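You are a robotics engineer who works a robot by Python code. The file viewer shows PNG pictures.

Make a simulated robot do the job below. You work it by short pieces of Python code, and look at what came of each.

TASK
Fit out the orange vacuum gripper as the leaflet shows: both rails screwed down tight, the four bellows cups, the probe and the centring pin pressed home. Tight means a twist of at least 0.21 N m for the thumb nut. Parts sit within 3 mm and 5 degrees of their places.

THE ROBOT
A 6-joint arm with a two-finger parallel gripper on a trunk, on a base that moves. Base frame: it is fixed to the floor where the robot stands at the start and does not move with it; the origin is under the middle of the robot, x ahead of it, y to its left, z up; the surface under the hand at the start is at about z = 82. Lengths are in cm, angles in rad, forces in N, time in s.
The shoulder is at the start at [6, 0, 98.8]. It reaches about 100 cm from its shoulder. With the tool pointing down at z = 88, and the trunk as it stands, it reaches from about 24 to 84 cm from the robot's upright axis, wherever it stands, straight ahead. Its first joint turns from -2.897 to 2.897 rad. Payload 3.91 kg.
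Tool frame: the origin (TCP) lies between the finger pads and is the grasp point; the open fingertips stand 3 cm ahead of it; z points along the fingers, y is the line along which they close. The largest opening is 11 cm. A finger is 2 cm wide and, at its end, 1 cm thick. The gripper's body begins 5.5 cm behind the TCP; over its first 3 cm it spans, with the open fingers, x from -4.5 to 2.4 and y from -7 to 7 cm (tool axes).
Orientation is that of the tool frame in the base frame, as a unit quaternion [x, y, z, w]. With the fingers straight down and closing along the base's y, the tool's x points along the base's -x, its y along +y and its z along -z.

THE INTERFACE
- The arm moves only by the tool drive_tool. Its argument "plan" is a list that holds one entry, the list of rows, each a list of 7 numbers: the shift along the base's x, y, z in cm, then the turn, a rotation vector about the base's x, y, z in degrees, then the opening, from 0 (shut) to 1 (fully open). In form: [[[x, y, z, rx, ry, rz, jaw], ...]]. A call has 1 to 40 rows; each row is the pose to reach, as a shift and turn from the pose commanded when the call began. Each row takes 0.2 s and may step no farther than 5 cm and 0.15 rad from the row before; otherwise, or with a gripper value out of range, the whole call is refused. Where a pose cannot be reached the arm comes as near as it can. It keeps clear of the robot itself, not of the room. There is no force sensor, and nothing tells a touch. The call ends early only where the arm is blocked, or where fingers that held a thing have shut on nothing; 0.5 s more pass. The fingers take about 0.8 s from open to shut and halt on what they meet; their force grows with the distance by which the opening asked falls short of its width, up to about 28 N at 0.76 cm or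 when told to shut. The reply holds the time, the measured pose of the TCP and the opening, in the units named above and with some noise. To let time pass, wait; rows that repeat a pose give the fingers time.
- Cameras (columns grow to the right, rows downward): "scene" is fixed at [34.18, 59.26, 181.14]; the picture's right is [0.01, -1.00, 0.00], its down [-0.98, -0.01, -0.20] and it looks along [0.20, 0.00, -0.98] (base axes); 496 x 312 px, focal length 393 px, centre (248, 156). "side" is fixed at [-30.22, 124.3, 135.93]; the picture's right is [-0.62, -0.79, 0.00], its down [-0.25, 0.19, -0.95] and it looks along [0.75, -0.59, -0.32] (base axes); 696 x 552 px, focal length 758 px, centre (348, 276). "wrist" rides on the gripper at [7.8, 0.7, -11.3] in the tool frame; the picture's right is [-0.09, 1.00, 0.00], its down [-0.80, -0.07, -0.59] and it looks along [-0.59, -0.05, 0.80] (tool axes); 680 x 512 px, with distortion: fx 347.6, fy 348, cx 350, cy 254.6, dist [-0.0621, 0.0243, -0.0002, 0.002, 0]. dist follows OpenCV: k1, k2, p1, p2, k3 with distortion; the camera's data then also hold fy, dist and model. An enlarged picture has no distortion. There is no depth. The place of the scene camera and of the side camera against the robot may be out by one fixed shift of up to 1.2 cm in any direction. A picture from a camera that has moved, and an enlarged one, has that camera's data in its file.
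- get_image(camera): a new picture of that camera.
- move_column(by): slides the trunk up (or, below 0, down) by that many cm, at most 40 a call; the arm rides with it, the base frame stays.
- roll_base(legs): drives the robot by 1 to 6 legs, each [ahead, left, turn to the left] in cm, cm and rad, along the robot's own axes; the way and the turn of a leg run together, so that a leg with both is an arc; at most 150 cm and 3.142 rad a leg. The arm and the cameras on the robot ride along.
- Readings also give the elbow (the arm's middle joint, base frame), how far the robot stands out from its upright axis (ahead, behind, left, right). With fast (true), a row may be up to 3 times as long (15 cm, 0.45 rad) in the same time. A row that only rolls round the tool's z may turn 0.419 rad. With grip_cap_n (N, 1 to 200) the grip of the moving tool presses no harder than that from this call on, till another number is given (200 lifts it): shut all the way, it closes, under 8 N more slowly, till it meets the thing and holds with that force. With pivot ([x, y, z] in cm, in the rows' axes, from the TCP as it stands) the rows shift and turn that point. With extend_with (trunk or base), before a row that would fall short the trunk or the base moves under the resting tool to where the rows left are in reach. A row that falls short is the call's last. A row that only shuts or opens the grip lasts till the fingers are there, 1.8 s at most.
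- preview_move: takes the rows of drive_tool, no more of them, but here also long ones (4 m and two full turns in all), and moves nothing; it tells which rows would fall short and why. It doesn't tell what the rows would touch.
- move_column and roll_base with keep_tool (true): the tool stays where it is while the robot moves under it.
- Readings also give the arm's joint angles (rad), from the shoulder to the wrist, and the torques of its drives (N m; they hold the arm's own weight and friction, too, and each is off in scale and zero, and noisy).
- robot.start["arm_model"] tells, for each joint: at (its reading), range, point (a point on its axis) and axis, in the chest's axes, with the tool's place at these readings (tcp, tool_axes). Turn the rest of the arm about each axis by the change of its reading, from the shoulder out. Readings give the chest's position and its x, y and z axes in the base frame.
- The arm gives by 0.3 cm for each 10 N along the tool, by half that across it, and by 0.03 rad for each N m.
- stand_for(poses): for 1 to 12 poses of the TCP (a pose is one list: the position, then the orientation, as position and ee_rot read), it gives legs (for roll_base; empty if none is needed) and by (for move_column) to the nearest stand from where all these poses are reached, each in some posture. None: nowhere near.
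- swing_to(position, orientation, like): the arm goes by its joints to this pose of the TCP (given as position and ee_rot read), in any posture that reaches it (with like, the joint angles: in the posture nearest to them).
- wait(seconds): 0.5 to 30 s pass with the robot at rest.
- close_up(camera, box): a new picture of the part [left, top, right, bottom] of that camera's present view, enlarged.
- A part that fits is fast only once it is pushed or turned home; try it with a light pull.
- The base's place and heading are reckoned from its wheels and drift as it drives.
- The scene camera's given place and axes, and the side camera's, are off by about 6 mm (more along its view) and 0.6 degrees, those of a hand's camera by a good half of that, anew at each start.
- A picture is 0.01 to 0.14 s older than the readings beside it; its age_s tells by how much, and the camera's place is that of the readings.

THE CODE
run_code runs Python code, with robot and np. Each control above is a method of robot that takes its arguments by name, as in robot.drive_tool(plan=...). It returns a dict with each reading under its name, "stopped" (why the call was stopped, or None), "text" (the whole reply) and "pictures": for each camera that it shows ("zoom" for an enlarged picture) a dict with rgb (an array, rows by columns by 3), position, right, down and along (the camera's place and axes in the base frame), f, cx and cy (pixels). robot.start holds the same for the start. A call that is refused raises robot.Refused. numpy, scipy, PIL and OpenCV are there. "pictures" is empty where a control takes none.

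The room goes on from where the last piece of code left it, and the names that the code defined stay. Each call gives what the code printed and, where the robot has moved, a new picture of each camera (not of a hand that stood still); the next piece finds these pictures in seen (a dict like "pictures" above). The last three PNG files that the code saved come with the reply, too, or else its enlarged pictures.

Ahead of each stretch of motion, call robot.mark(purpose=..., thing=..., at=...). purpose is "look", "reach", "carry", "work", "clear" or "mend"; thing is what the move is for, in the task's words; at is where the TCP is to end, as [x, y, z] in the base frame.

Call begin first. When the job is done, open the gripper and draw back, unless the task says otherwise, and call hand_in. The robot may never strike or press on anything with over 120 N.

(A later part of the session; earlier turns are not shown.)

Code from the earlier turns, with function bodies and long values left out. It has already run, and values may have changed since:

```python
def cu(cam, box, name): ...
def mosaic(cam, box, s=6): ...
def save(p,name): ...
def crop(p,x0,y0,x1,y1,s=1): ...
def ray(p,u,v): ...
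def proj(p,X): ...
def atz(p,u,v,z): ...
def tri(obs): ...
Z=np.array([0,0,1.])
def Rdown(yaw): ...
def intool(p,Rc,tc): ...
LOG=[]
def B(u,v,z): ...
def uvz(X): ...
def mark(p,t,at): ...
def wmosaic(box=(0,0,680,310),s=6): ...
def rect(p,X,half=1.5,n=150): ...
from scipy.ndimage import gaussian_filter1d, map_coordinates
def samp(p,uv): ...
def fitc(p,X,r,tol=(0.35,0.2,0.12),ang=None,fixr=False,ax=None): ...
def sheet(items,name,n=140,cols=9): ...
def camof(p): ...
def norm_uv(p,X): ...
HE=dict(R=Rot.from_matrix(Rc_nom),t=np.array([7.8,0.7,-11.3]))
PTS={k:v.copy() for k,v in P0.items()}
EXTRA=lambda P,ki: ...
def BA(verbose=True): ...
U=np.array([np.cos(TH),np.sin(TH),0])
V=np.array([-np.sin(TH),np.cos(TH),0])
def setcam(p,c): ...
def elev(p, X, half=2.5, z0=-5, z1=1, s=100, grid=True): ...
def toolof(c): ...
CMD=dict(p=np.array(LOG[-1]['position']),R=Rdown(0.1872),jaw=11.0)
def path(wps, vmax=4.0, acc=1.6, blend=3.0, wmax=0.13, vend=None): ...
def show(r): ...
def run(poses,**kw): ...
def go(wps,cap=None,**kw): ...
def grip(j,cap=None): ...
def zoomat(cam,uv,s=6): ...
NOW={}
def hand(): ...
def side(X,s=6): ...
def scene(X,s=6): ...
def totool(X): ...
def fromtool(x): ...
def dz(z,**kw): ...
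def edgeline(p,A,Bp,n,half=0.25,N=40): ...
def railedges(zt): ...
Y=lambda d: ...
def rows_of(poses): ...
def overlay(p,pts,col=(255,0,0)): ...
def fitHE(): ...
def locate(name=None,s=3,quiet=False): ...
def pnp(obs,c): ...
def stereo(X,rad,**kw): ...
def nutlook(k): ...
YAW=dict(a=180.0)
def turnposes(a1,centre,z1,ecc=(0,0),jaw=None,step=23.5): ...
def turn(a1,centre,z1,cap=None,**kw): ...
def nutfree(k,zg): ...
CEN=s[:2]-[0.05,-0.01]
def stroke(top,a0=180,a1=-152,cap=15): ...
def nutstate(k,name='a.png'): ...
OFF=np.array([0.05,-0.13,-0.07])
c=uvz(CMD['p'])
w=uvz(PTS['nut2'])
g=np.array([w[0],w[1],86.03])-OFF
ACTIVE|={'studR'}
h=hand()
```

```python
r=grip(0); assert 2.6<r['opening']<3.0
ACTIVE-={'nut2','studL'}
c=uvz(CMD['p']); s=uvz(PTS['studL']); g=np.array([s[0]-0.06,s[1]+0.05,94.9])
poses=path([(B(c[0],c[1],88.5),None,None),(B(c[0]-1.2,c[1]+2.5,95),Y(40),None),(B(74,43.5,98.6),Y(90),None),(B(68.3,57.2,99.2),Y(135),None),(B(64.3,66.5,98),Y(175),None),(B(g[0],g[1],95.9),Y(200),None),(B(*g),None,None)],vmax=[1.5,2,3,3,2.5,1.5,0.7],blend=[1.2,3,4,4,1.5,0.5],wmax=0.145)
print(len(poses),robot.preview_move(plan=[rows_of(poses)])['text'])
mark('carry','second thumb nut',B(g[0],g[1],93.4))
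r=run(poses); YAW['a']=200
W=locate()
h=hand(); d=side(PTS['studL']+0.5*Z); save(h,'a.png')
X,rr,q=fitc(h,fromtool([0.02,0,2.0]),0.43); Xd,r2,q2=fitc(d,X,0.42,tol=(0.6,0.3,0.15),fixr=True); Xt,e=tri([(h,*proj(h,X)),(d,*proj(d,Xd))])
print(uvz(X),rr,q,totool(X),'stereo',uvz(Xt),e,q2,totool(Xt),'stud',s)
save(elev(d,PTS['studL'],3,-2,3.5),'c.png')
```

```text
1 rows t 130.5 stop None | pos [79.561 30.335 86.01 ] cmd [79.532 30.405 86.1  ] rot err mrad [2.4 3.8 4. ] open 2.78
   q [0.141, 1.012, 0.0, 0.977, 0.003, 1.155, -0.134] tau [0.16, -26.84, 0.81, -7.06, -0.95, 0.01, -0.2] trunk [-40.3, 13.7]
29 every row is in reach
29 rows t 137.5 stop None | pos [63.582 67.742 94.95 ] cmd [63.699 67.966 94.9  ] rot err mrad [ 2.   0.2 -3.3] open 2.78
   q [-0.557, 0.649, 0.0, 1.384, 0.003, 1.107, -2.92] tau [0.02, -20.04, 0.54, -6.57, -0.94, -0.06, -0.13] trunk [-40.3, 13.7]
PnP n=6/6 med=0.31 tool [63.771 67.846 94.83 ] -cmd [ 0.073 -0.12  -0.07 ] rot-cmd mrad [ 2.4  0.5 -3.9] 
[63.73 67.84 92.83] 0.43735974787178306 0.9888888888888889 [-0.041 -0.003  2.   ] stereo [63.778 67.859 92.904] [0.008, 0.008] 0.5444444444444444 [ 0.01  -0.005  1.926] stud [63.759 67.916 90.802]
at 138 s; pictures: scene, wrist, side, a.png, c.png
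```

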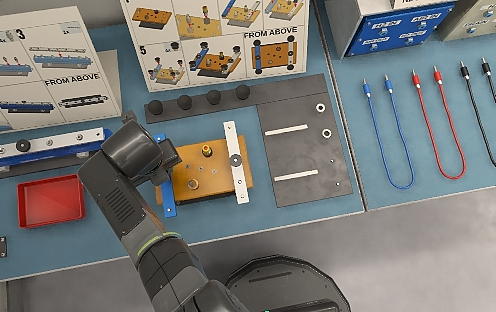

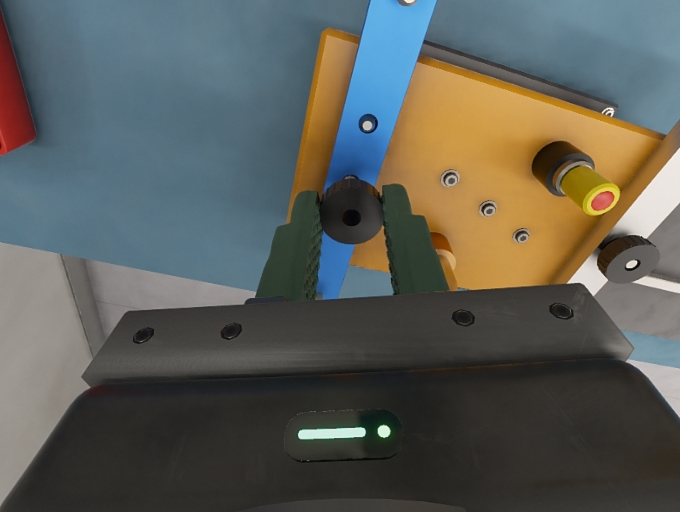

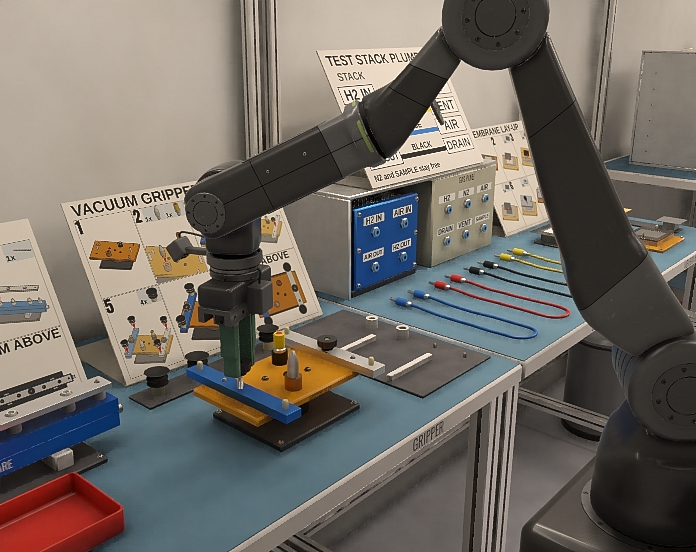

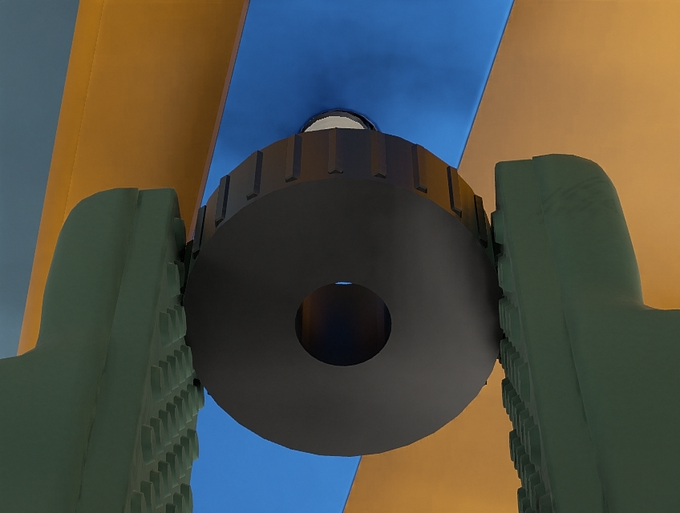

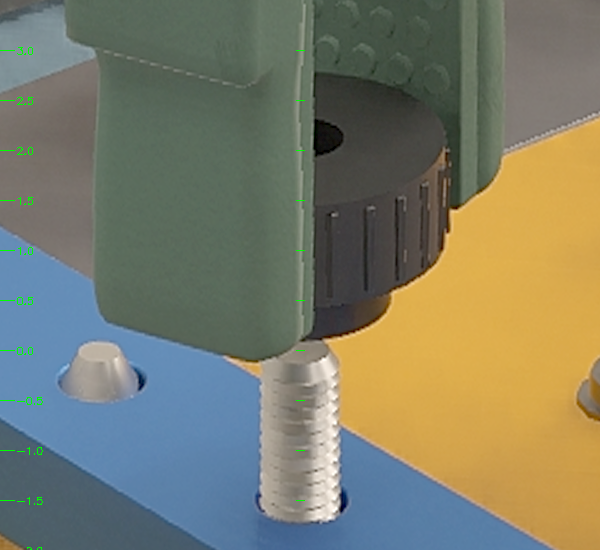

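```python
c=uvz(CMD['p']); g=c+[-0.02,0.06,0]
r=go([(B(g[0],g[1],94.6),None,None),(B(g[0],g[1],93.9),None,None)],vmax=0.35,blend=0.12)
if r['joint torques'][3]<-5.7: r=dz(93.32,vmax=0.35)
nz=np.array([0.01,0,1.93]); h,d=nutlook('studL')
```

```text
4 rows t 138.6 stop None | pos [63.595 67.923 93.93 ] cmd [63.679 68.026 93.9  ] rot err mrad [ 2.   0.2 -3.3] open 2.78
   q [-0.559, 0.663, 0.0, 1.395, 0.003, 1.084, -2.918] tau [0.47, -19.47, 0.7, -6.77, -0.91, -0.09, -0.23] trunk [-40.3, 13.7]
2 rows t 139.3 stop None | pos [63.482 67.862 93.38 ] cmd [63.679 68.026 93.32 ] rot err mrad [ 2.2 -1.8 -3.3] open 2.78
   q [-0.559, 0.67, 0.0, 1.401, 0.002, 1.07, -2.918] tau [0.38, -18.28, 0.67, -6.12, -0.58, 0.14, -0.24] trunk [-40.3, 13.7]
PnP n=6/6 med=0.40 tool [63.735 67.91  93.329] -cmd [ 0.056 -0.116  0.009] rot-cmd mrad [ 2.5 -1.2 -3.9] 
nut [63.753 67.918 91.399] 0.435 0.9666666666666667 [0.015 0.002 1.93 ]
at 139 s; pictures: scene, wrist, side, a.png, c.png
```

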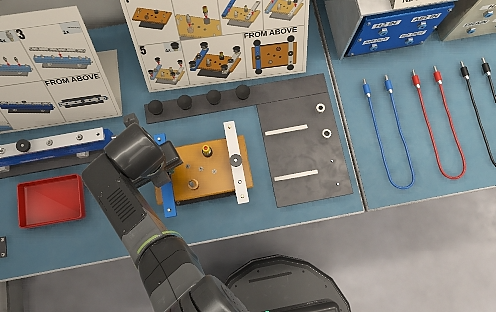

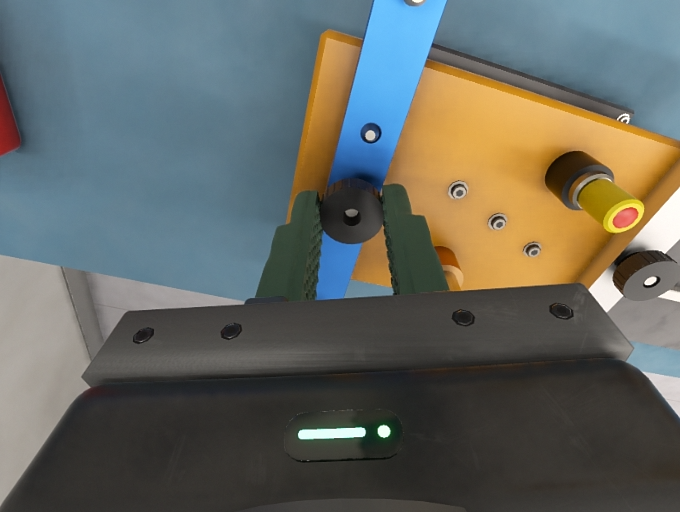

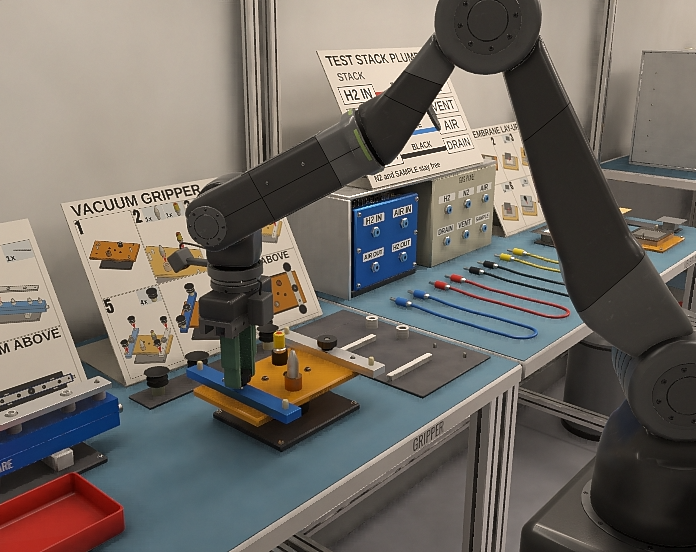

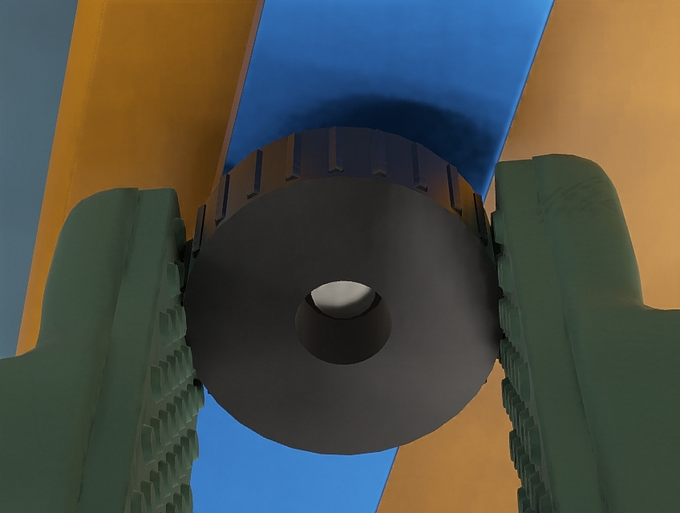

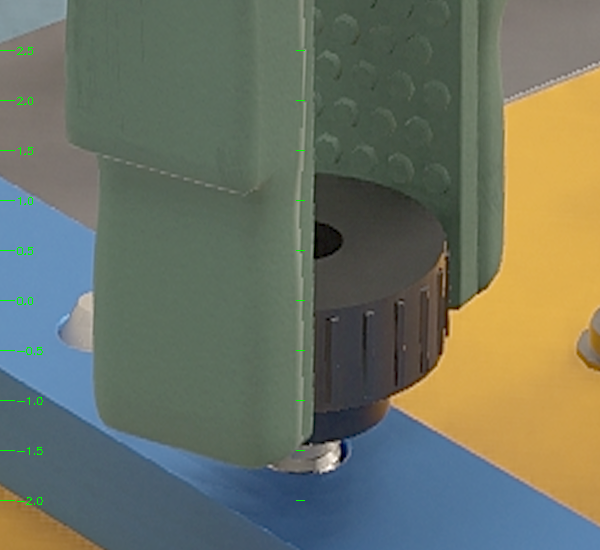

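```python
CEN=uvz(CMD['p'])[:2]+[0.01,-0.02]
mark('work','second thumb nut',B(CEN[0],CEN[1],93.0))
r=turn(-135,CEN,93.19)
h,d=nutlook('studL')
```

```text
16 rows t 142.9 stop None | pos [63.577 67.824 93.17 ] cmd [63.689 68.006 93.19 ] rot err mrad [ 1.9  0.6 -5.7] open 2.78
   q [-0.559, 0.672, 0.0, 1.4, 0.003, 1.07, 2.929] tau [0.0, -17.96, 0.57, -5.0, -0.57, 0.02, -0.19] trunk [-40.3, 13.7]
PnP n=4/4 med=0.83 tool [63.742 67.901 93.188] -cmd [ 0.053 -0.106 -0.002] rot-cmd mrad [ 1.3  1.1 -1.9] ['bB1', 'dowL', 'scr1', 'scr2']
nut [63.753 67.912 91.258] 0.435 0.9666666666666667 [0.016 0.003 1.93 ]
at 143 s; pictures: scene, wrist, side, a.png, c.png
```

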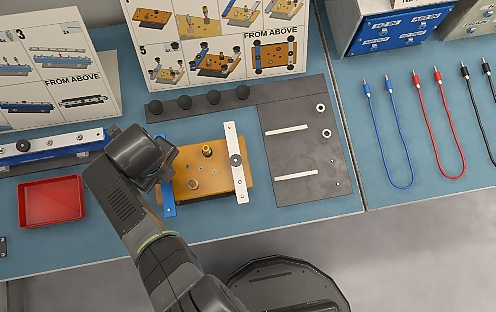

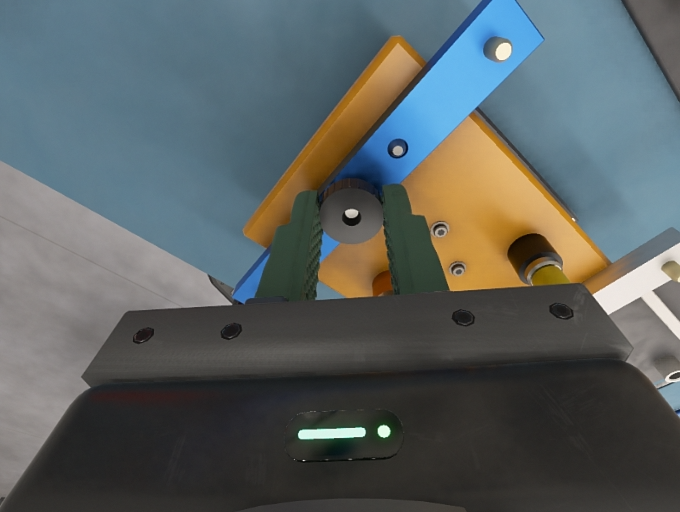

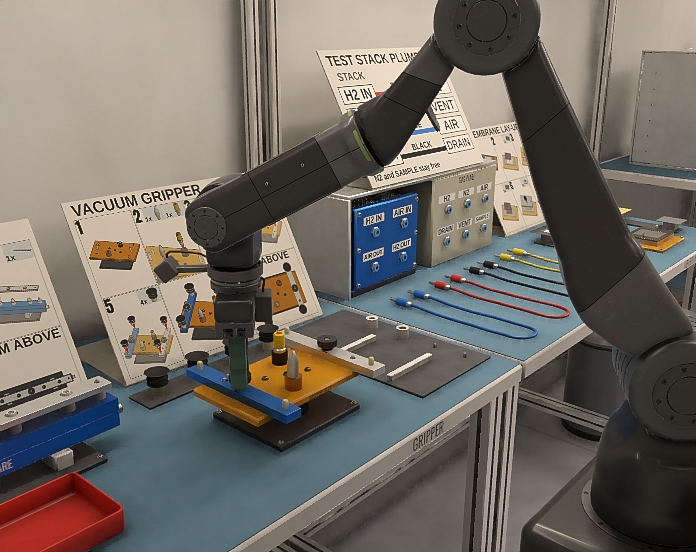

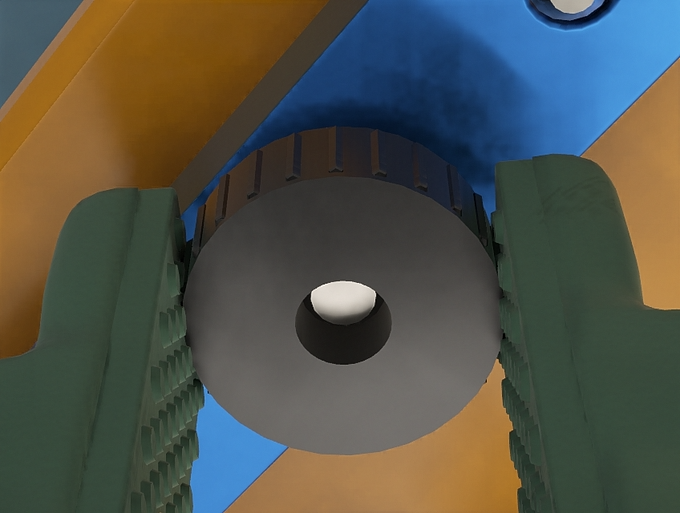

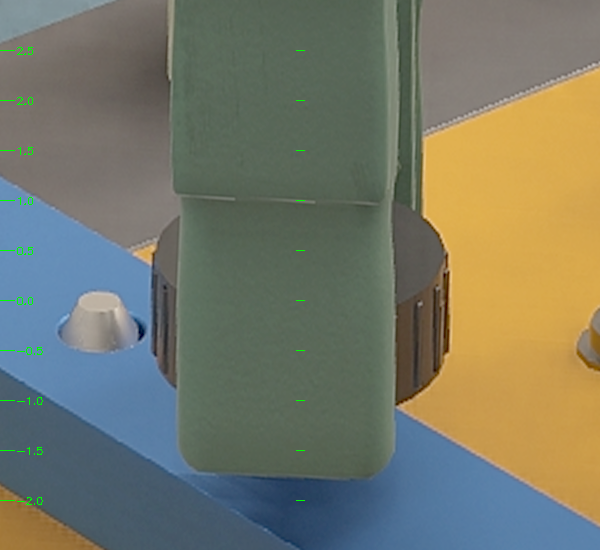

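```python
top=91.275
for i in range(3):
    top=stroke(top,200,-135,cap=None)
    assert not LOG[-1]['stopped']
grip(4.0); turn(160,CEN,top+2.12); grip(0)
W=locate(); nutstate('studL')
```

```text
1 rows t 143.4 stop None | pos [63.584 67.752 92.99 ] cmd [63.689 68.006 93.19 ] rot err mrad [0.7 4.4 1.5] open 4.0
   q [-0.559, 0.674, 0.0, 1.401, 0.003, 1.066, 2.923] tau [0.18, -19.75, 0.62, -6.54, -0.95, -0.07, -0.2] trunk [-40.3, 13.7]
16 rows t 147.1 stop None | pos [63.638 67.773 93.38 ] cmd [63.689 68.006 93.395] rot err mrad [-0.3  4.   6.9] open 4.0
   q [-0.56, 0.672, 0.0, 1.401, 0.0, 1.072, -2.925] tau [0.69, -19.77, 0.4, -7.04, -0.9, 0.04, -0.19] trunk [-40.3, 13.7]
1 rows t 147.8 stop None | pos [63.678 67.765 93.39 ] cmd [63.689 68.006 93.395] rot err mrad [-2.5  5.8 -3.3] open 2.78
   q [-0.56, 0.672, 0.0, 1.398, 0.0, 1.075, -2.916] tau [0.21, -20.09, 0.64, -6.64, -0.8, 0.07, -0.16] trunk [-40.3, 13.7]
16 rows t 151.4 stop None | pos [63.617 67.878 93.2  ] cmd [63.689 68.006 93.259] rot err mrad [-1.9 -0.6  1.5] open 2.78
   q [-0.56, 0.674, 0.0, 1.401, -0.002, 1.068, 2.927] tau [0.26, -18.81, 0.74, -5.72, -0.69, 0.05, -0.15] trunk [-40.3, 13.7]
1 rows t 151.9 stop None | pos [63.586 67.874 93.2  ] cmd [63.689 68.006 93.259] rot err mrad [-4.4  0.7  1.5] open 3.95
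   q [-0.56, 0.672, 0.0, 1.401, -0.002, 1.068, 2.929] tau [-0.05, -19.53, 0.6, -7.13, -0.85, 0.08, -0.21] trunk [-40.3, 13.7]
16 rows t 155.7 stop None | pos [63.568 67.887 93.19 ] cmd [63.689 68.006 93.279] rot err mrad [-4.3  3.7  5. ] open 3.95
   q [-0.56, 0.674, 0.0, 1.401, 0.0, 1.072, -2.925] tau [0.16, -19.48, 0.82, -6.69, -0.83, 0.07, -0.17] trunk [-40.3, 13.7]
1 rows t 156.4 stop None | pos [63.738 67.927 93.01 ] cmd [63.689 68.006 93.279] rot err mrad [3.7 4.3 0.6] open 2.72
   q [-0.557, 0.674, 0.0, 1.401, 0.005, 1.066, -2.923] tau [-0.45, -20.79, 0.6, -6.22, -0.8, 0.26, -0.17] trunk [-40.3, 13.7]
16 rows t 160.0 stop None | pos [63.61  67.839 93.01 ] cmd [63.689 68.006 93.142] rot err mrad [ 1.3  2.5 -1.2] open 2.72
   q [-0.559, 0.675, 0.0, 1.403, 0.005, 1.063, 2.922] tau [-0.15, -21.59, 0.42, -7.86, -0.63, 0.31, -0.19] trunk [-40.3, 13.7]
1 rows t 160.8 stop None | pos [63.655 67.861 93.19 ] cmd [63.689 68.006 93.142] rot err mrad [ 2.6  5.  -1.2] open 4.02
   q [-0.559, 0.675, 0.0, 1.4, 0.005, 1.068, 2.922] tau [0.32, -19.38, 0.34, -6.55, -0.88, 0.0, -0.21] trunk [-40.3, 13.7]
16 rows t 164.5 stop None | pos [63.656 67.983 93.05 ] cmd [63.689 68.006 93.162] rot err mrad [2.  0.2 6.9] open 4.02
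   q [-0.56, 0.674, 0.0, 1.403, 0.002, 1.061, -2.927] tau [0.71, -20.32, 0.61, -6.63, -0.77, -0.09, -0.18] trunk [-40.3, 13.7]
1 rows t 165.0 stop None | pos [63.625 67.978 93.   ] cmd [63.689 68.006 93.162] rot err mrad [ 0.   0.  -1.3] open 2.75
   q [-0.56, 0.674, 0.0, 1.403, 0.0, 1.063, -2.918] tau [-0.41, -19.51, 0.42, -7.0, -0.37, 0.0, -0.2] trunk [-40.3, 13.7]
16 rows t 168.6 stop None | pos [63.58  67.956 93.06 ] cmd [63.689 68.006 93.026] rot err mrad [ 1.3  2.5 -5.7] open 2.74
   q [-0.559, 0.677, 0.0, 1.403, 0.002, 1.061, 2.929] tau [-1.16, -18.87, 0.55, -6.52, -0.47, -0.25, -0.22] trunk [-40.3, 13.7]
1 rows t 169.3 stop None | pos [63.518 68.008 92.87 ] cmd [63.689 68.006 93.026] rot err mrad [-1.2  3.8 -1.2] open 4.03
   q [-0.56, 0.679, 0.0, 1.401, 0.002, 1.061, 2.927] tau [0.25, -19.64, 0.67, -6.84, -0.89, 0.05, -0.2] trunk [-40.3, 13.7]
14 rows t 172.6 stop None | pos [63.665 67.92  92.92 ] cmd [63.689 68.006 93.046] rot err mrad [-0.9  4.4 -1.4] open 4.03
   q [-0.559, 0.677, 0.0, 1.401, 0.002, 1.066, -2.222] tau [0.39, -20.52, 0.5, -6.74, -0.85, 0.06, -0.12] trunk [-40.3, 13.7]
1 rows t 173.3 stop None | pos [63.618 67.939 92.94 ] cmd [63.689 68.006 93.046] rot err mrad [-2.5 -1.4 -1.4] open 2.74
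   q [-0.562, 0.674, 0.0, 1.407, -0.005, 1.058, -2.215] tau [0.49, -20.07, 0.53, -6.35, -0.95, -0.09, -0.18] trunk [-40.3, 13.7]
PnP n=5/5 med=0.17 tool [63.712 67.946 92.918] -cmd [ 0.023 -0.061 -0.128] rot-cmd mrad [-3.2 -1.3 -1.8] ['dowL', 'pin', 'scr1', 'scr2', 'scr3']
stud in tool [0.049 0.005 2.116] r 0.300 q 1.00/0.98 nut top above stud top 0.130 rib phase -2.4
at 173 s; pictures: scene, wrist, side, a.png
```

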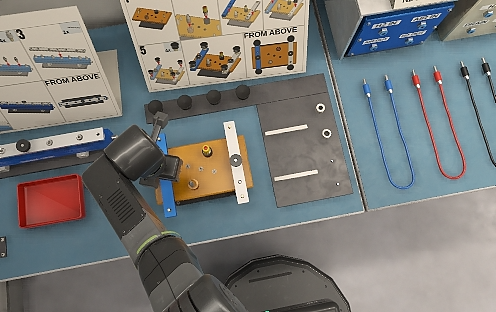

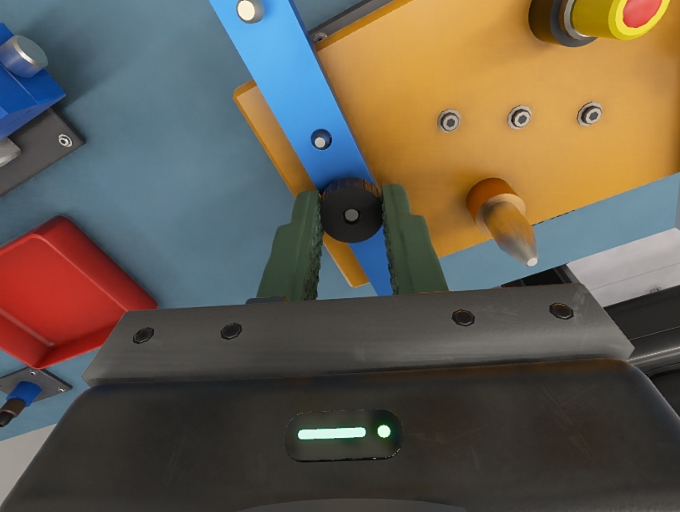

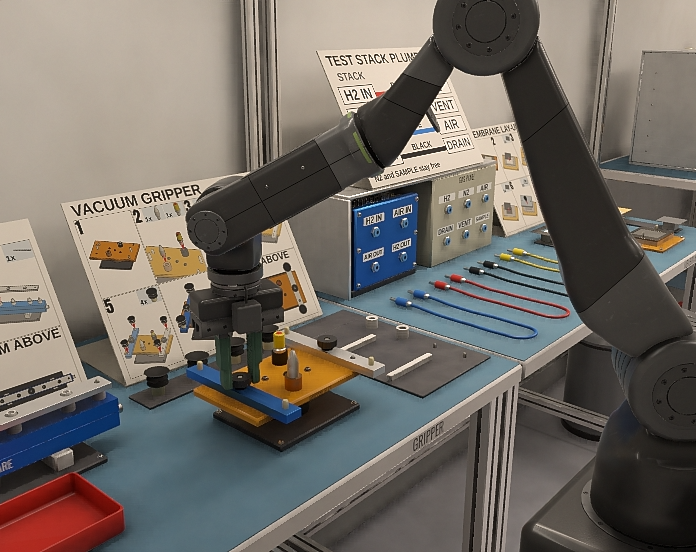

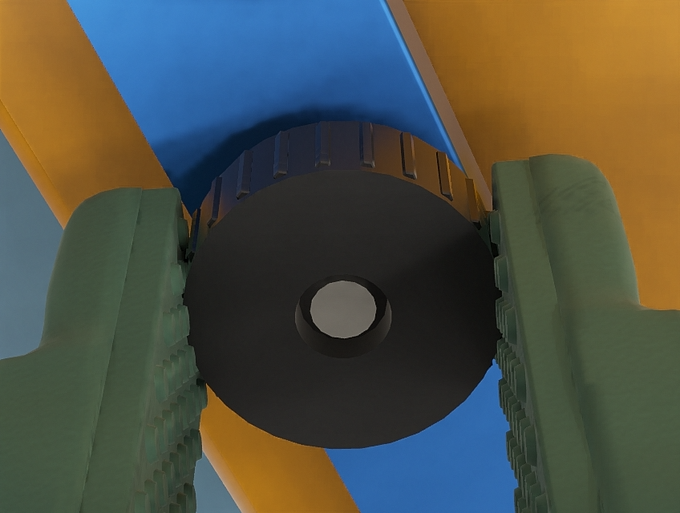

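```python
def nutstate(k,name='a.png'):
    h=hand(); save(h,name); ht=intool(h,HE['R'].as_matrix(),HE['t']); ax=(np.array([1.,0,0]),np.array([0,1.,0]))
    zs=NOW['p'][2]-PTS[k][2]
    Xs,r1,q1=fitc(ht,[0,0,zs],0.297,tol=(0.3,0.2,0.1),ax=ax,ang=np.linspace(60,300,60))
    Xn,r2,q2=fitc(ht,Xs-[0,0,0.13],1.45,tol=(0.2,0.1,0.08),ax=ax,ang=np.linspace(110,250,60),fixr=True)
    o,dd=ray(ht,*proj(ht,Xn)); t=((Xs-o)[:2]@dd[:2])/(dd[:2]@dd[:2]); Xa=o+t*dd
    a=np.radians(np.arange(-45,45,0.1)); zz=np.linspace(0.25,0.8,12)
    pts=Xa+np.stack([1.48*np.cos(a)[None]+0*zz[:,None],1.48*np.sin(a)[None]+0*zz[:,None],zz[:,None]+0*a[None]],-1)
    pr=samp(ht,proj(ht,pts)).mean(0); g=np.linalg.norm(gaussian_filter1d(pr,3,axis=0,order=1),axis=-1)
    ph=np.degrees(np.angle((np.minimum(g,np.percentile(g,85))*np.exp(24j*a)).sum()))/24
    print(f'stud in tool {Xs} r {r1:.3f} q {q1:.2f}/{q2:.2f} nut top above stud top {Xs[2]-Xa[2]:.3f} rib phase {ph:.1f}'); return ph
r=turn(50,CEN,93.0,step=18); NOW['p']=NOW['p']-[0,0,0.04]; ph=nutstate('studL')
for a in (40,30,20,10,0):
    r=turn(a,CEN,93.0,step=4); p2=nutstate('studL'); slip=(ph-p2+2.5)%15-2.5; ph=p2; print('slip',slip)
    if slip>8.5 or r['stopped'] or r['joint torques'][6]>0.35: break
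```

```text
8 rows t 175.3 stop None | pos [63.712 67.952 92.91 ] cmd [63.689 68.006 93.   ] rot err mrad [-0.7  1.9  5.6] open 2.74
   q [-0.56, 0.677, 0.0, 1.403, 0.002, 1.061, -0.309] tau [-0.05, -20.14, 0.66, -6.07, -0.61, 0.16, -0.04] trunk [-40.3, 13.7]
stud in tool [0.05  0.005 2.076] r 0.300 q 1.00/0.98 nut top above stud top 0.080 rib phase -2.0
4 rows t 176.5 stop None | pos [63.7   67.944 92.91 ] cmd [63.689 68.006 93.   ] rot err mrad [-2.4  1.4  8.2] open 2.74
   q [-0.56, 0.677, 0.0, 1.403, -0.002, 1.061, -0.133] tau [-0.16, -19.48, 0.59, -6.62, -0.49, 0.35, 0.18] trunk [-40.3, 13.7]
stud in tool [0.039 0.005 2.076] r 0.300 q 1.00/0.98 nut top above stud top 0.078 rib phase -2.6
slip 0.6382803098440775
4 rows t 177.5 stop None | pos [63.675 67.918 92.91 ] cmd [63.689 68.006 93.   ] rot err mrad [-6.9  4.9 11.4] open 2.78
   q [-0.56, 0.677, 0.0, 1.401, -0.003, 1.066, 0.038] tau [0.37, -19.64, 0.4, -6.83, -0.58, 0.12, 0.15] trunk [-40.3, 13.7]
stud in tool [-0.012  0.004  2.076] r 0.299 q 1.00/0.98 nut top above stud top 0.082 rib phase 5.3
slip 7.026572636174945
4 rows t 178.6 stop None | pos [63.652 67.902 92.91 ] cmd [63.689 68.006 93.   ] rot err mrad [4.  0.3 0.6] open 2.78
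   q [-0.559, 0.675, 0.0, 1.405, 0.002, 1.058, 0.22] tau [1.13, -19.13, 0.37, -5.29, -1.12, 0.39, -0.04] trunk [-40.3, 13.7]
stud in tool [-0.024  0.007  2.076] r 0.299 q 1.00/1.00 nut top above stud top 0.079 rib phase -4.5
slip 9.850483367364884
at 179 s; pictures: scene, wrist, side, a.png
```

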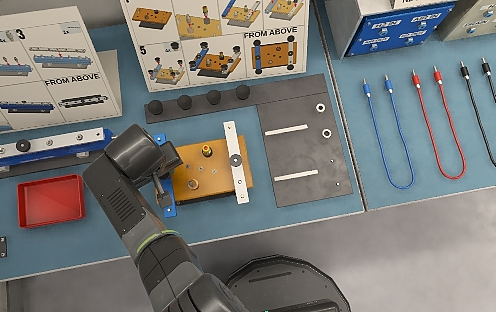

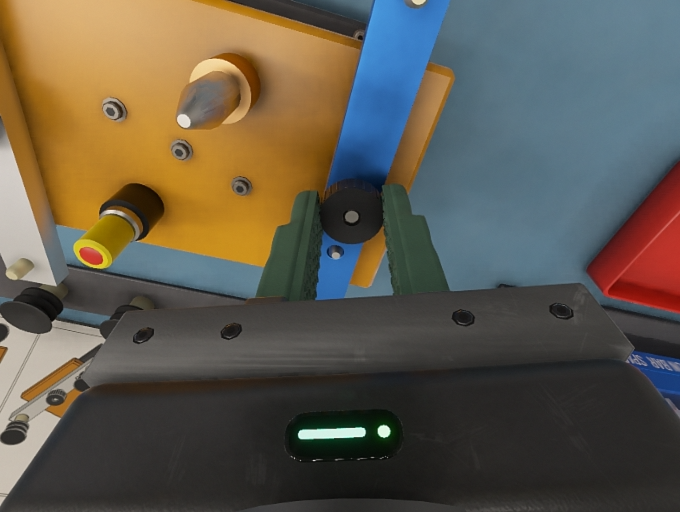

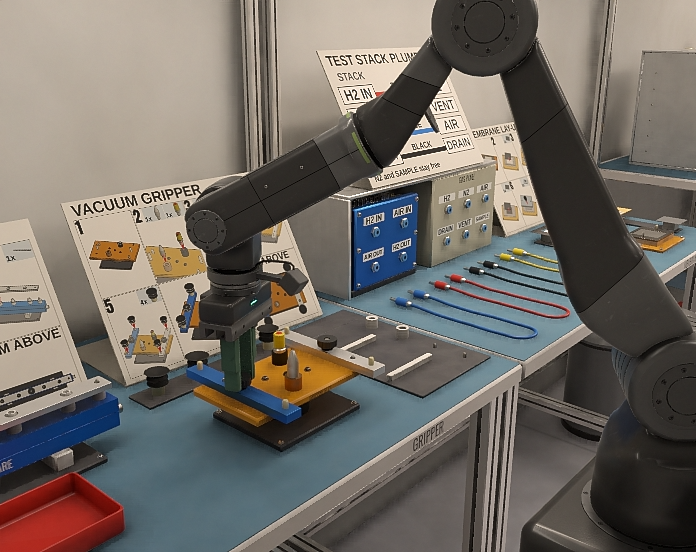

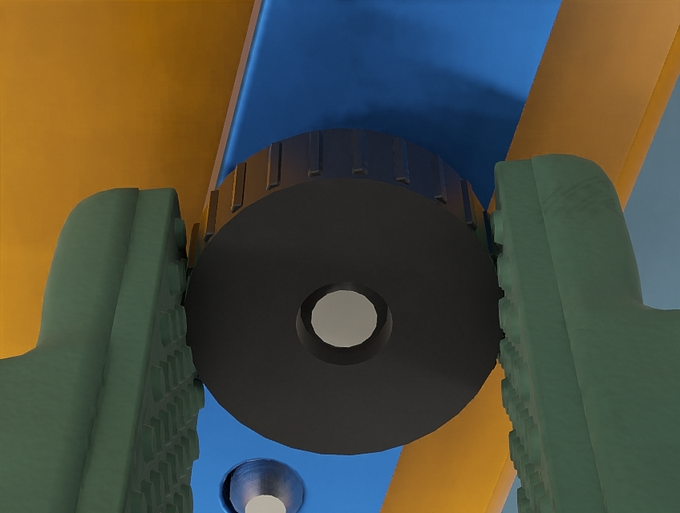

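```python
OFF=np.array([0.06,-0.08,-0.07])
c=uvz(CMD['p']); w=uvz(PTS['cup1']); g=np.array([w[0],w[1],86.7])-OFF
mark('clear','second thumb nut',B(c[0],c[1],96))
r=grip(5.3)
mark('reach','first bellows cup',B(*g))
poses=path([(B(c[0],c[1],96.8),None,None),(B(g[0],g[1],95.5),Y(0),None),(B(*g),None,None)],vmax=[2.5,4,2],blend=[2,4])
print(robot.preview_move(plan=[rows_of(poses)])['text'])
r=run(poses)
ACTIVE|={'studL'}
for k in ['wB1','wB2','bB2']: print(k,uvz(PTS[k]),end=' -> '); stereo(PTS[k],.28)
W=locate()
h=setcam(zoomat('wrist',(351,215),4),NOW['cam']); save(h,'a.png'); print(totool(PTS['cup1']))
save(side(PTS['cup1'],5),'b.png')
```

```text
1 rows t 179.5 stop None | pos [63.592 67.852 92.88 ] cmd [63.689 68.006 93.   ] rot err mrad [2.  0.2 0.6] open 5.28
   q [-0.559, 0.677, 0.0, 1.405, 0.0, 1.059, 0.22] tau [0.37, -20.5, 0.47, -6.92, -0.87, 0.14, -0.21] trunk [-40.3, 13.7]
every row is in reach
12 rows t 182.2 stop None | pos [81.864 68.353 86.63 ] cmd [81.985 68.497 86.77 ] rot err mrad [-1.8  2.2 -3.9] open 5.28
   q [-0.422, 1.105, 0.0, 0.759, -0.002, 1.278, 0.436] tau [0.12, -27.96, 0.59, -7.96, -0.97, -0.03, -0.17] trunk [-40.3, 13.7]
wB1 [55.303 50.907 90.401] -> [55.301 50.906 90.4  ] [0.0, 0.0] 0.284 0.9 0.286 1.0
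wB2 [72.29  50.883 90.404] -> [72.29  50.884 90.404] [0.004, 0.004] 0.283 0.79 0.282 0.94
bB2 [55.268 67.897 90.403] -> [55.226 67.898 90.408] [0.03, 0.03] 0.281 0.89 0.261 0.36
few features []
PnP n=0/0 med=0.00 tool [82.003 68.305 86.585] -cmd [ 0.018 -0.191 -0.185] rot-cmd mrad [-1.8  2.2 -3.9] []
[-0.042  0.113  0.58 ]
at 182 s; pictures: scene, wrist, side, a.png, b.png
```

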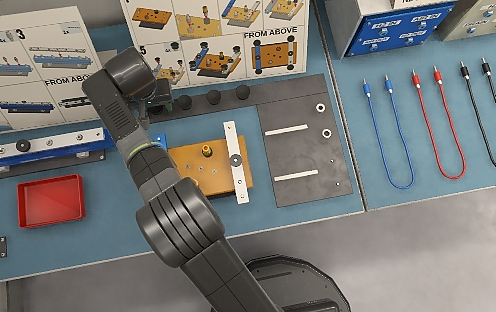

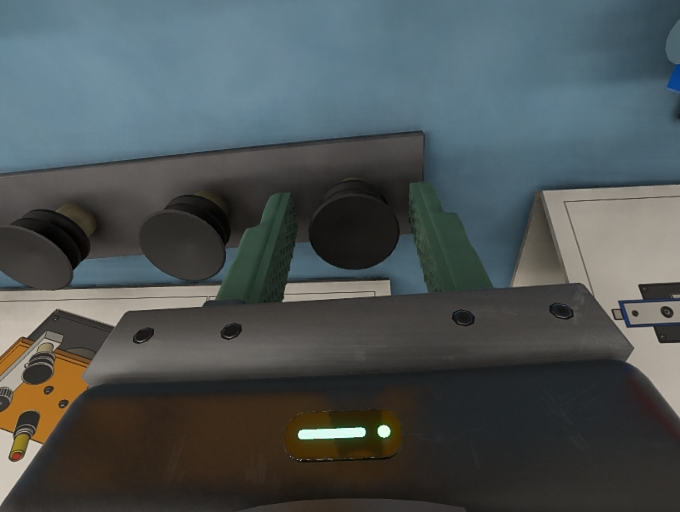

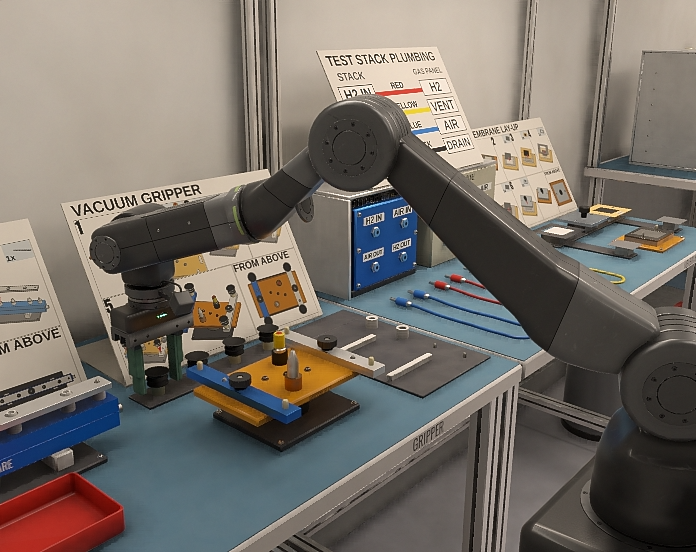

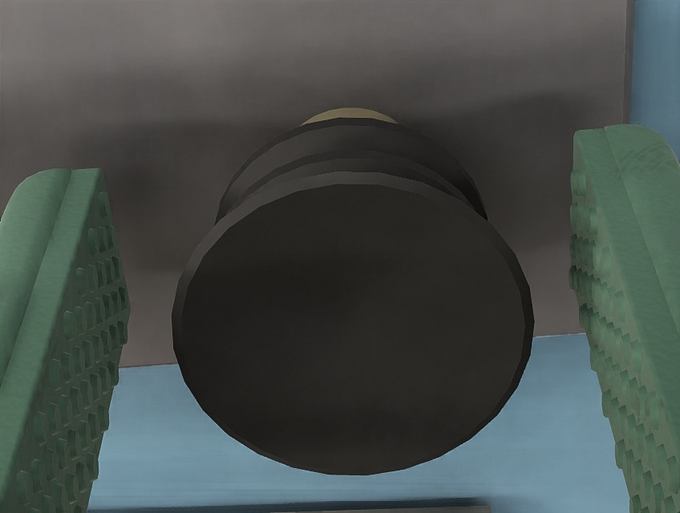

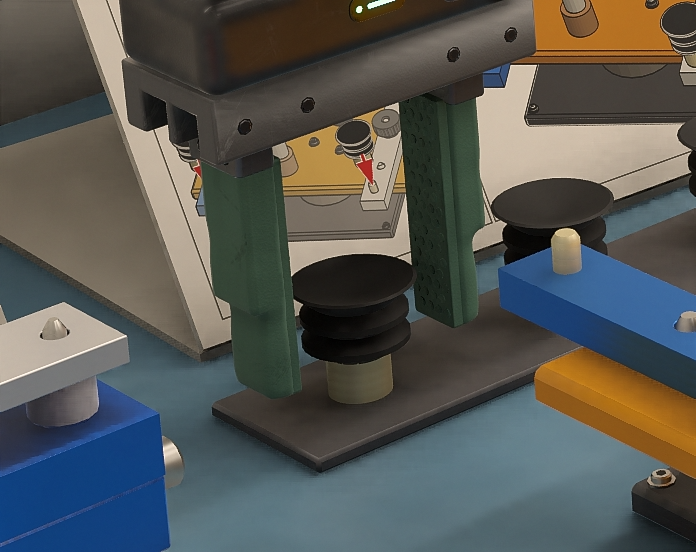

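```python
p=CMD['p']+0.08*V
r=run([(p,CMD['R'],4.6),(p,CMD['R'],0.0)])
ACTIVE-={'cup1','cup2','cup3','cup4'}
def hand4(): return setcam(zoomat('wrist',(351,212),4),NOW['cam'])
h=hand4(); save(h,'a.png'); d=side(PTS['cup1'],6); save(elev(d,PTS['cup1'],3.5,-5,2),'b.png')
```

```text
2 rows t 183.7 stop None | pos [81.792 68.519 86.82 ] cmd [81.985 68.577 86.77 ] rot err mrad [-1.8  2.2 -3.9] open 3.62
   q [-0.424, 1.107, 0.0, 0.757, 0.0, 1.279, 0.436] tau [0.02, -28.33, 0.48, -7.22, -0.91, 0.11, -0.13] trunk [-40.3, 13.7]
at 184 s; pictures: scene, wrist, side, a.png, b.png
```

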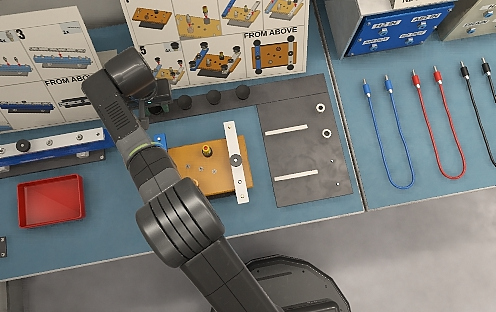

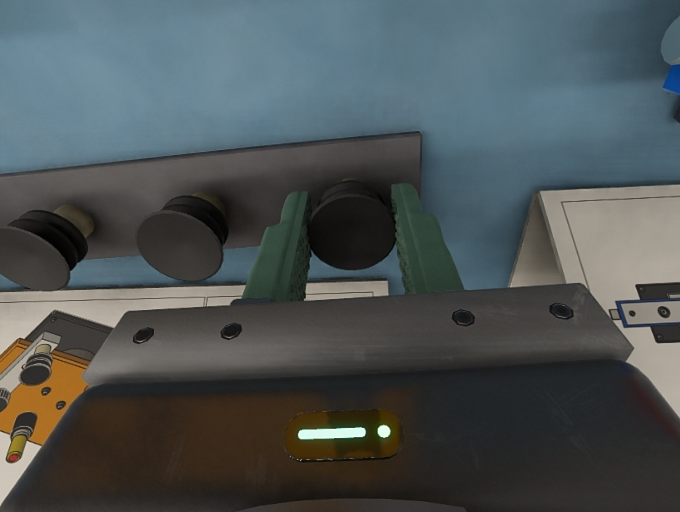

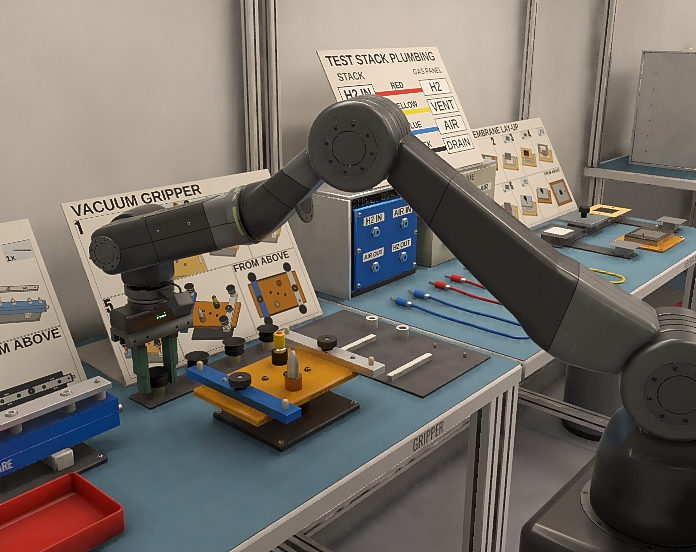

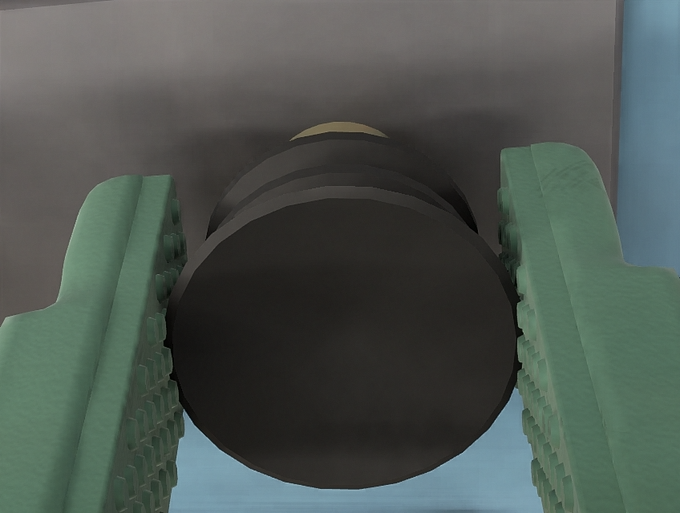

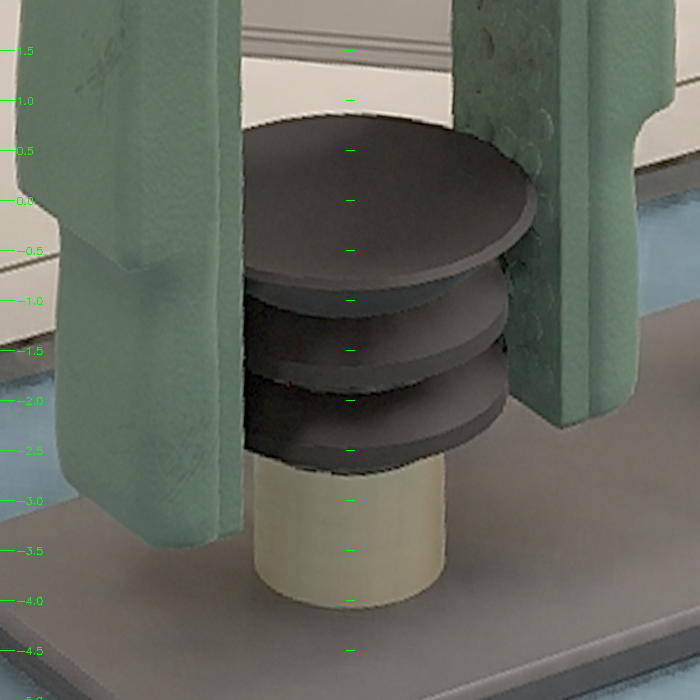

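```python
def cupcarry(k,off,zc):
    c=uvz(CMD['p']); b=uvz(PTS[k]); g=np.array([b[0]-off[0],b[1]-off[1],95.25])
    return go([(B(c[0],c[1],88.3),None,None),(B(c[0],c[1],zc),None,None),(B(g[0],g[1],zc),None,None),(B(*g),None,None)],vmax=[1.2,3,4,1.3],blend=[0.1,4.5,3])
def cuplook(k,ztop=0.68):
    W=locate(); h=hand4(); save(h,'a.png')
    X,rr,q=fitc(h,fromtool([0,0,ztop]),1.88,tol=(0.5,0.25,0.12),ang=np.linspace(-75,75,60),fixr=True)
    d=side(X-1.8*Z); save(elev(d,PTS[k],3.5,-2,5.5),'b.png')
    dd=PTS[k]-d['position']; dd[2]=0; dd/=np.linalg.norm(dd); e=np.cross(dd,Z); a0=np.degrees(np.arctan2(dd@V,dd@U))
    Xd,r2,q2=fitc(d,X,1.88,tol=(0.6,0.3,0.15),ang=np.linspace(a0-85,a0+25,60),fixr=True)
    Xt,er=tri([(h,*proj(h,X)),(d,*proj(d,Xd))])
    C=PTS[k].copy(); C[2]=Xt[2]-3.6; ed=[]
    for s_ in (-1,1):
        x,qq=edgeline(d,C+s_*0.95*e+0.1*Z,C+s_*0.95*e+0.9*Z,e,half=0.2,N=20); ed.append((x.mean()+s_*0.95,qq))
    print('cup top',uvz(Xt),er,round(q,2),round(q2,2),'in tool',totool(Xt),'\n top-barb',uvz(Xt-PTS[k]),'lateral of top',round((Xt-PTS[k])@e,3),'stem edges',np.array(ed).ravel(),'e',uvz(e))
    return Xt
mark('carry','first bellows cup',PTS['bB2']+3.2*Z)
ACTIVE-={'bB2'}
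r=cupcarry('bB2',[0.1,-0.07],98)
Xt=cuplook('bB2')
```

```text
15 rows t 187.2 stop None | pos [54.928 67.877 95.25 ] cmd [55.168 67.967 95.25 ] rot err mrad [-1.8  2.2 -3.9] open 3.62
   q [-0.661, 0.501, 0.0, 1.62, 0.002, 1.025, 0.674] tau [0.41, -15.57, 0.54, -6.49, -0.77, 0.06, -0.21] trunk [-40.3, 13.7]
PnP n=4/4 med=0.98 tool [55.093 67.812 95.198] -cmd [-0.075 -0.155 -0.052] rot-cmd mrad [-1.4  2.4 -4. ] ['dowR', 'scr2', 'scr3', 'wB1']
cup top [55.123 67.8   94.608] [0.022, 0.022] 0.97 0.67 in tool [-0.031 -0.011  0.59 ] 
 top-barb [-0.145 -0.097  4.205] lateral of top 0.17 stem edges [-0.768  0.85   1.135  0.9  ] e [-0.692 -0.722  0.   ]
at 187 s; pictures: scene, wrist, side, a.png, b.png
```

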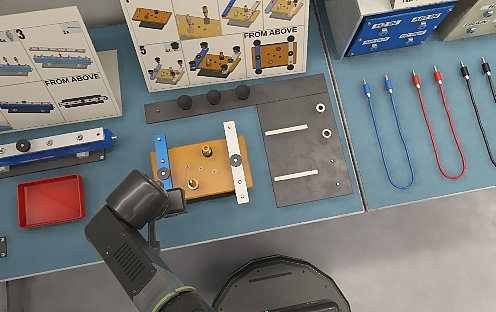

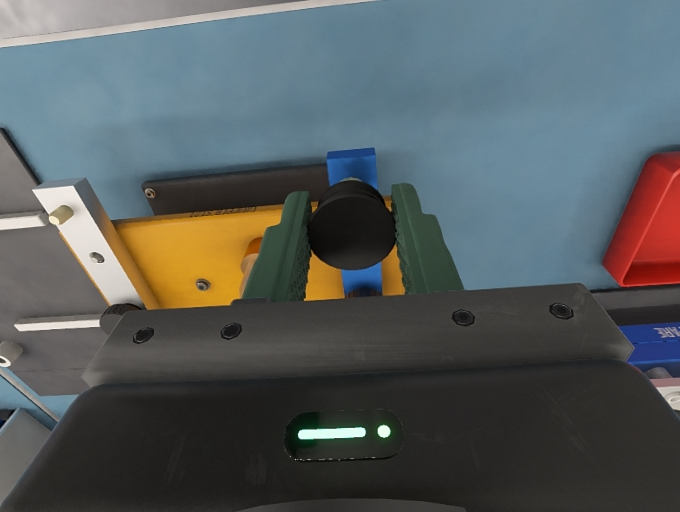

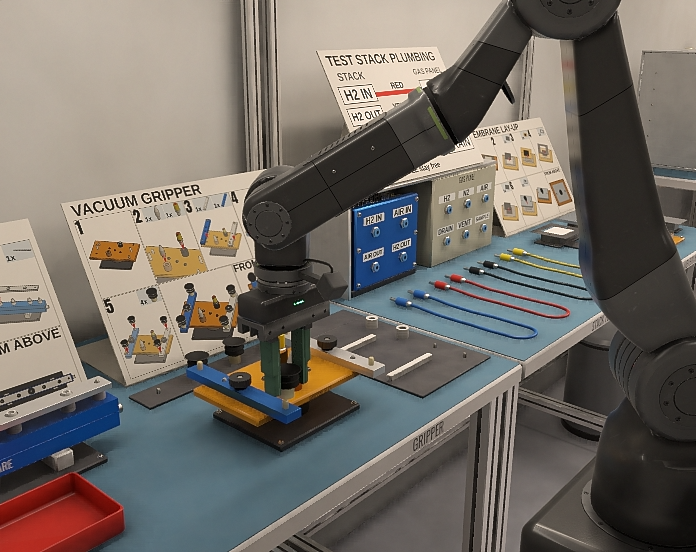

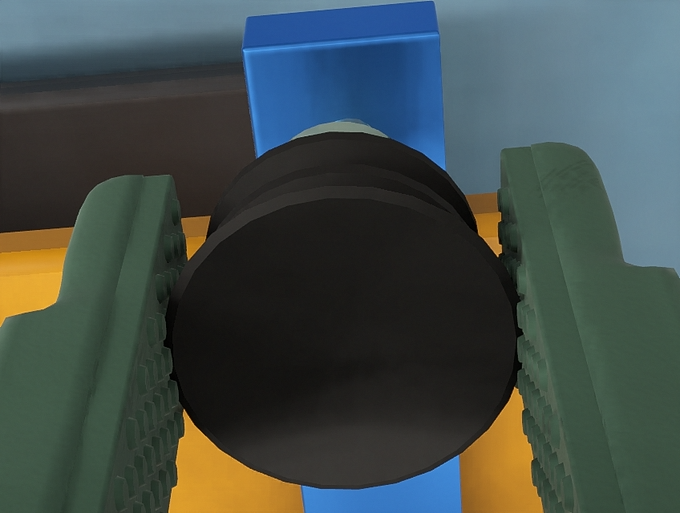

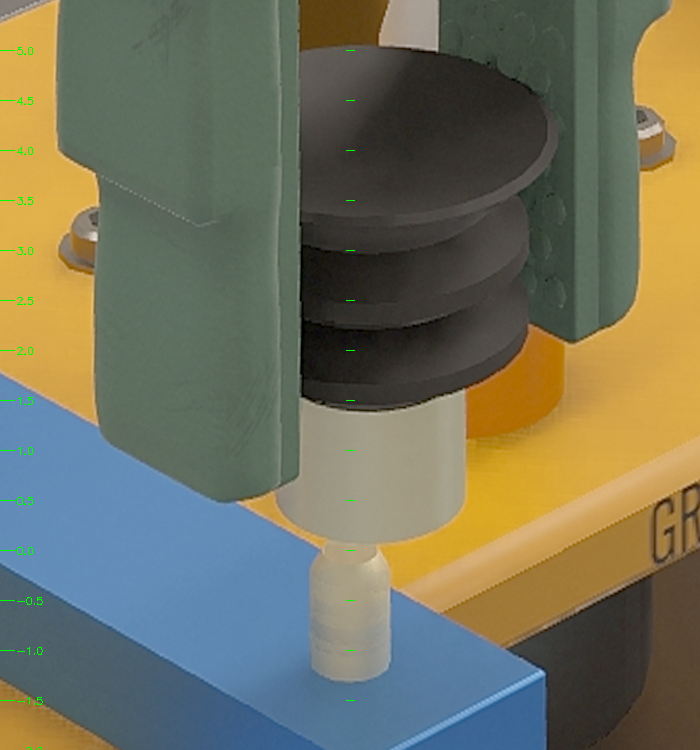

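```python
def cuppress(k,du,dv,gap,name):
    c=uvz(CMD['p']); g=c+[du,dv,0]; t0=LOG[-1]['joint torques'][3]; seat=c[2]-gap-1.1
    mark('work',name,B(g[0],g[1],seat))
    r=go([(B(g[0],g[1],c[2]-gap*0.55),None,None),(B(g[0],g[1],c[2]-gap-0.5),None,None)],vmax=0.4,blend=0.12)
    if r['joint torques'][3]-t0<1.5 and not r['stopped']: r=dz(seat-0.6)
    else: print('RESISTANCE')
    return seat
seat=cuppress('bB2',0.17,0.09,0.58,'first bellows cup')
Xt=cuplook('bB2',0.6)
```

```text
4 rows t 188.3 stop None | pos [55.229 67.802 94.06 ] cmd [55.338 68.057 94.17 ] rot err mrad [0.5 6.  0.1] open 3.62
   q [-0.658, 0.525, 0.0, 1.623, 0.005, 0.998, 0.668] tau [1.06, -16.13, 0.54, -6.59, -1.2, -0.22, -0.21] trunk [-40.3, 13.7]
4 rows t 189.2 stop None | pos [55.046 67.855 93.5  ] cmd [55.338 68.057 92.97 ] rot err mrad [ 0.2  2.  -3.9] open 3.62
   q [-0.66, 0.532, 0.0, 1.634, 0.003, 0.976, 0.67] tau [0.65, -8.46, 0.57, -2.72, -0.27, -0.41, -0.12] trunk [-40.3, 13.7]
PnP n=3/3 med=0.31 tool [55.262 67.9   93.485] -cmd [-0.076 -0.157  0.515] rot-cmd mrad [ 0.8  1.5 -3.3] ['dowR', 'scr3', 'wB1']
cup top [55.264 67.9   92.929] [0.011, 0.011] 1.0 0.7 in tool [-0.003 -0.001  0.556] 
 top-barb [-0.003  0.003  2.526] lateral of top -0.0 stem edges [-0.892  0.95   0.953  0.9  ] e [-0.692 -0.722  0.   ]
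at 189 s; pictures: scene, wrist, side, a.png, b.png
```

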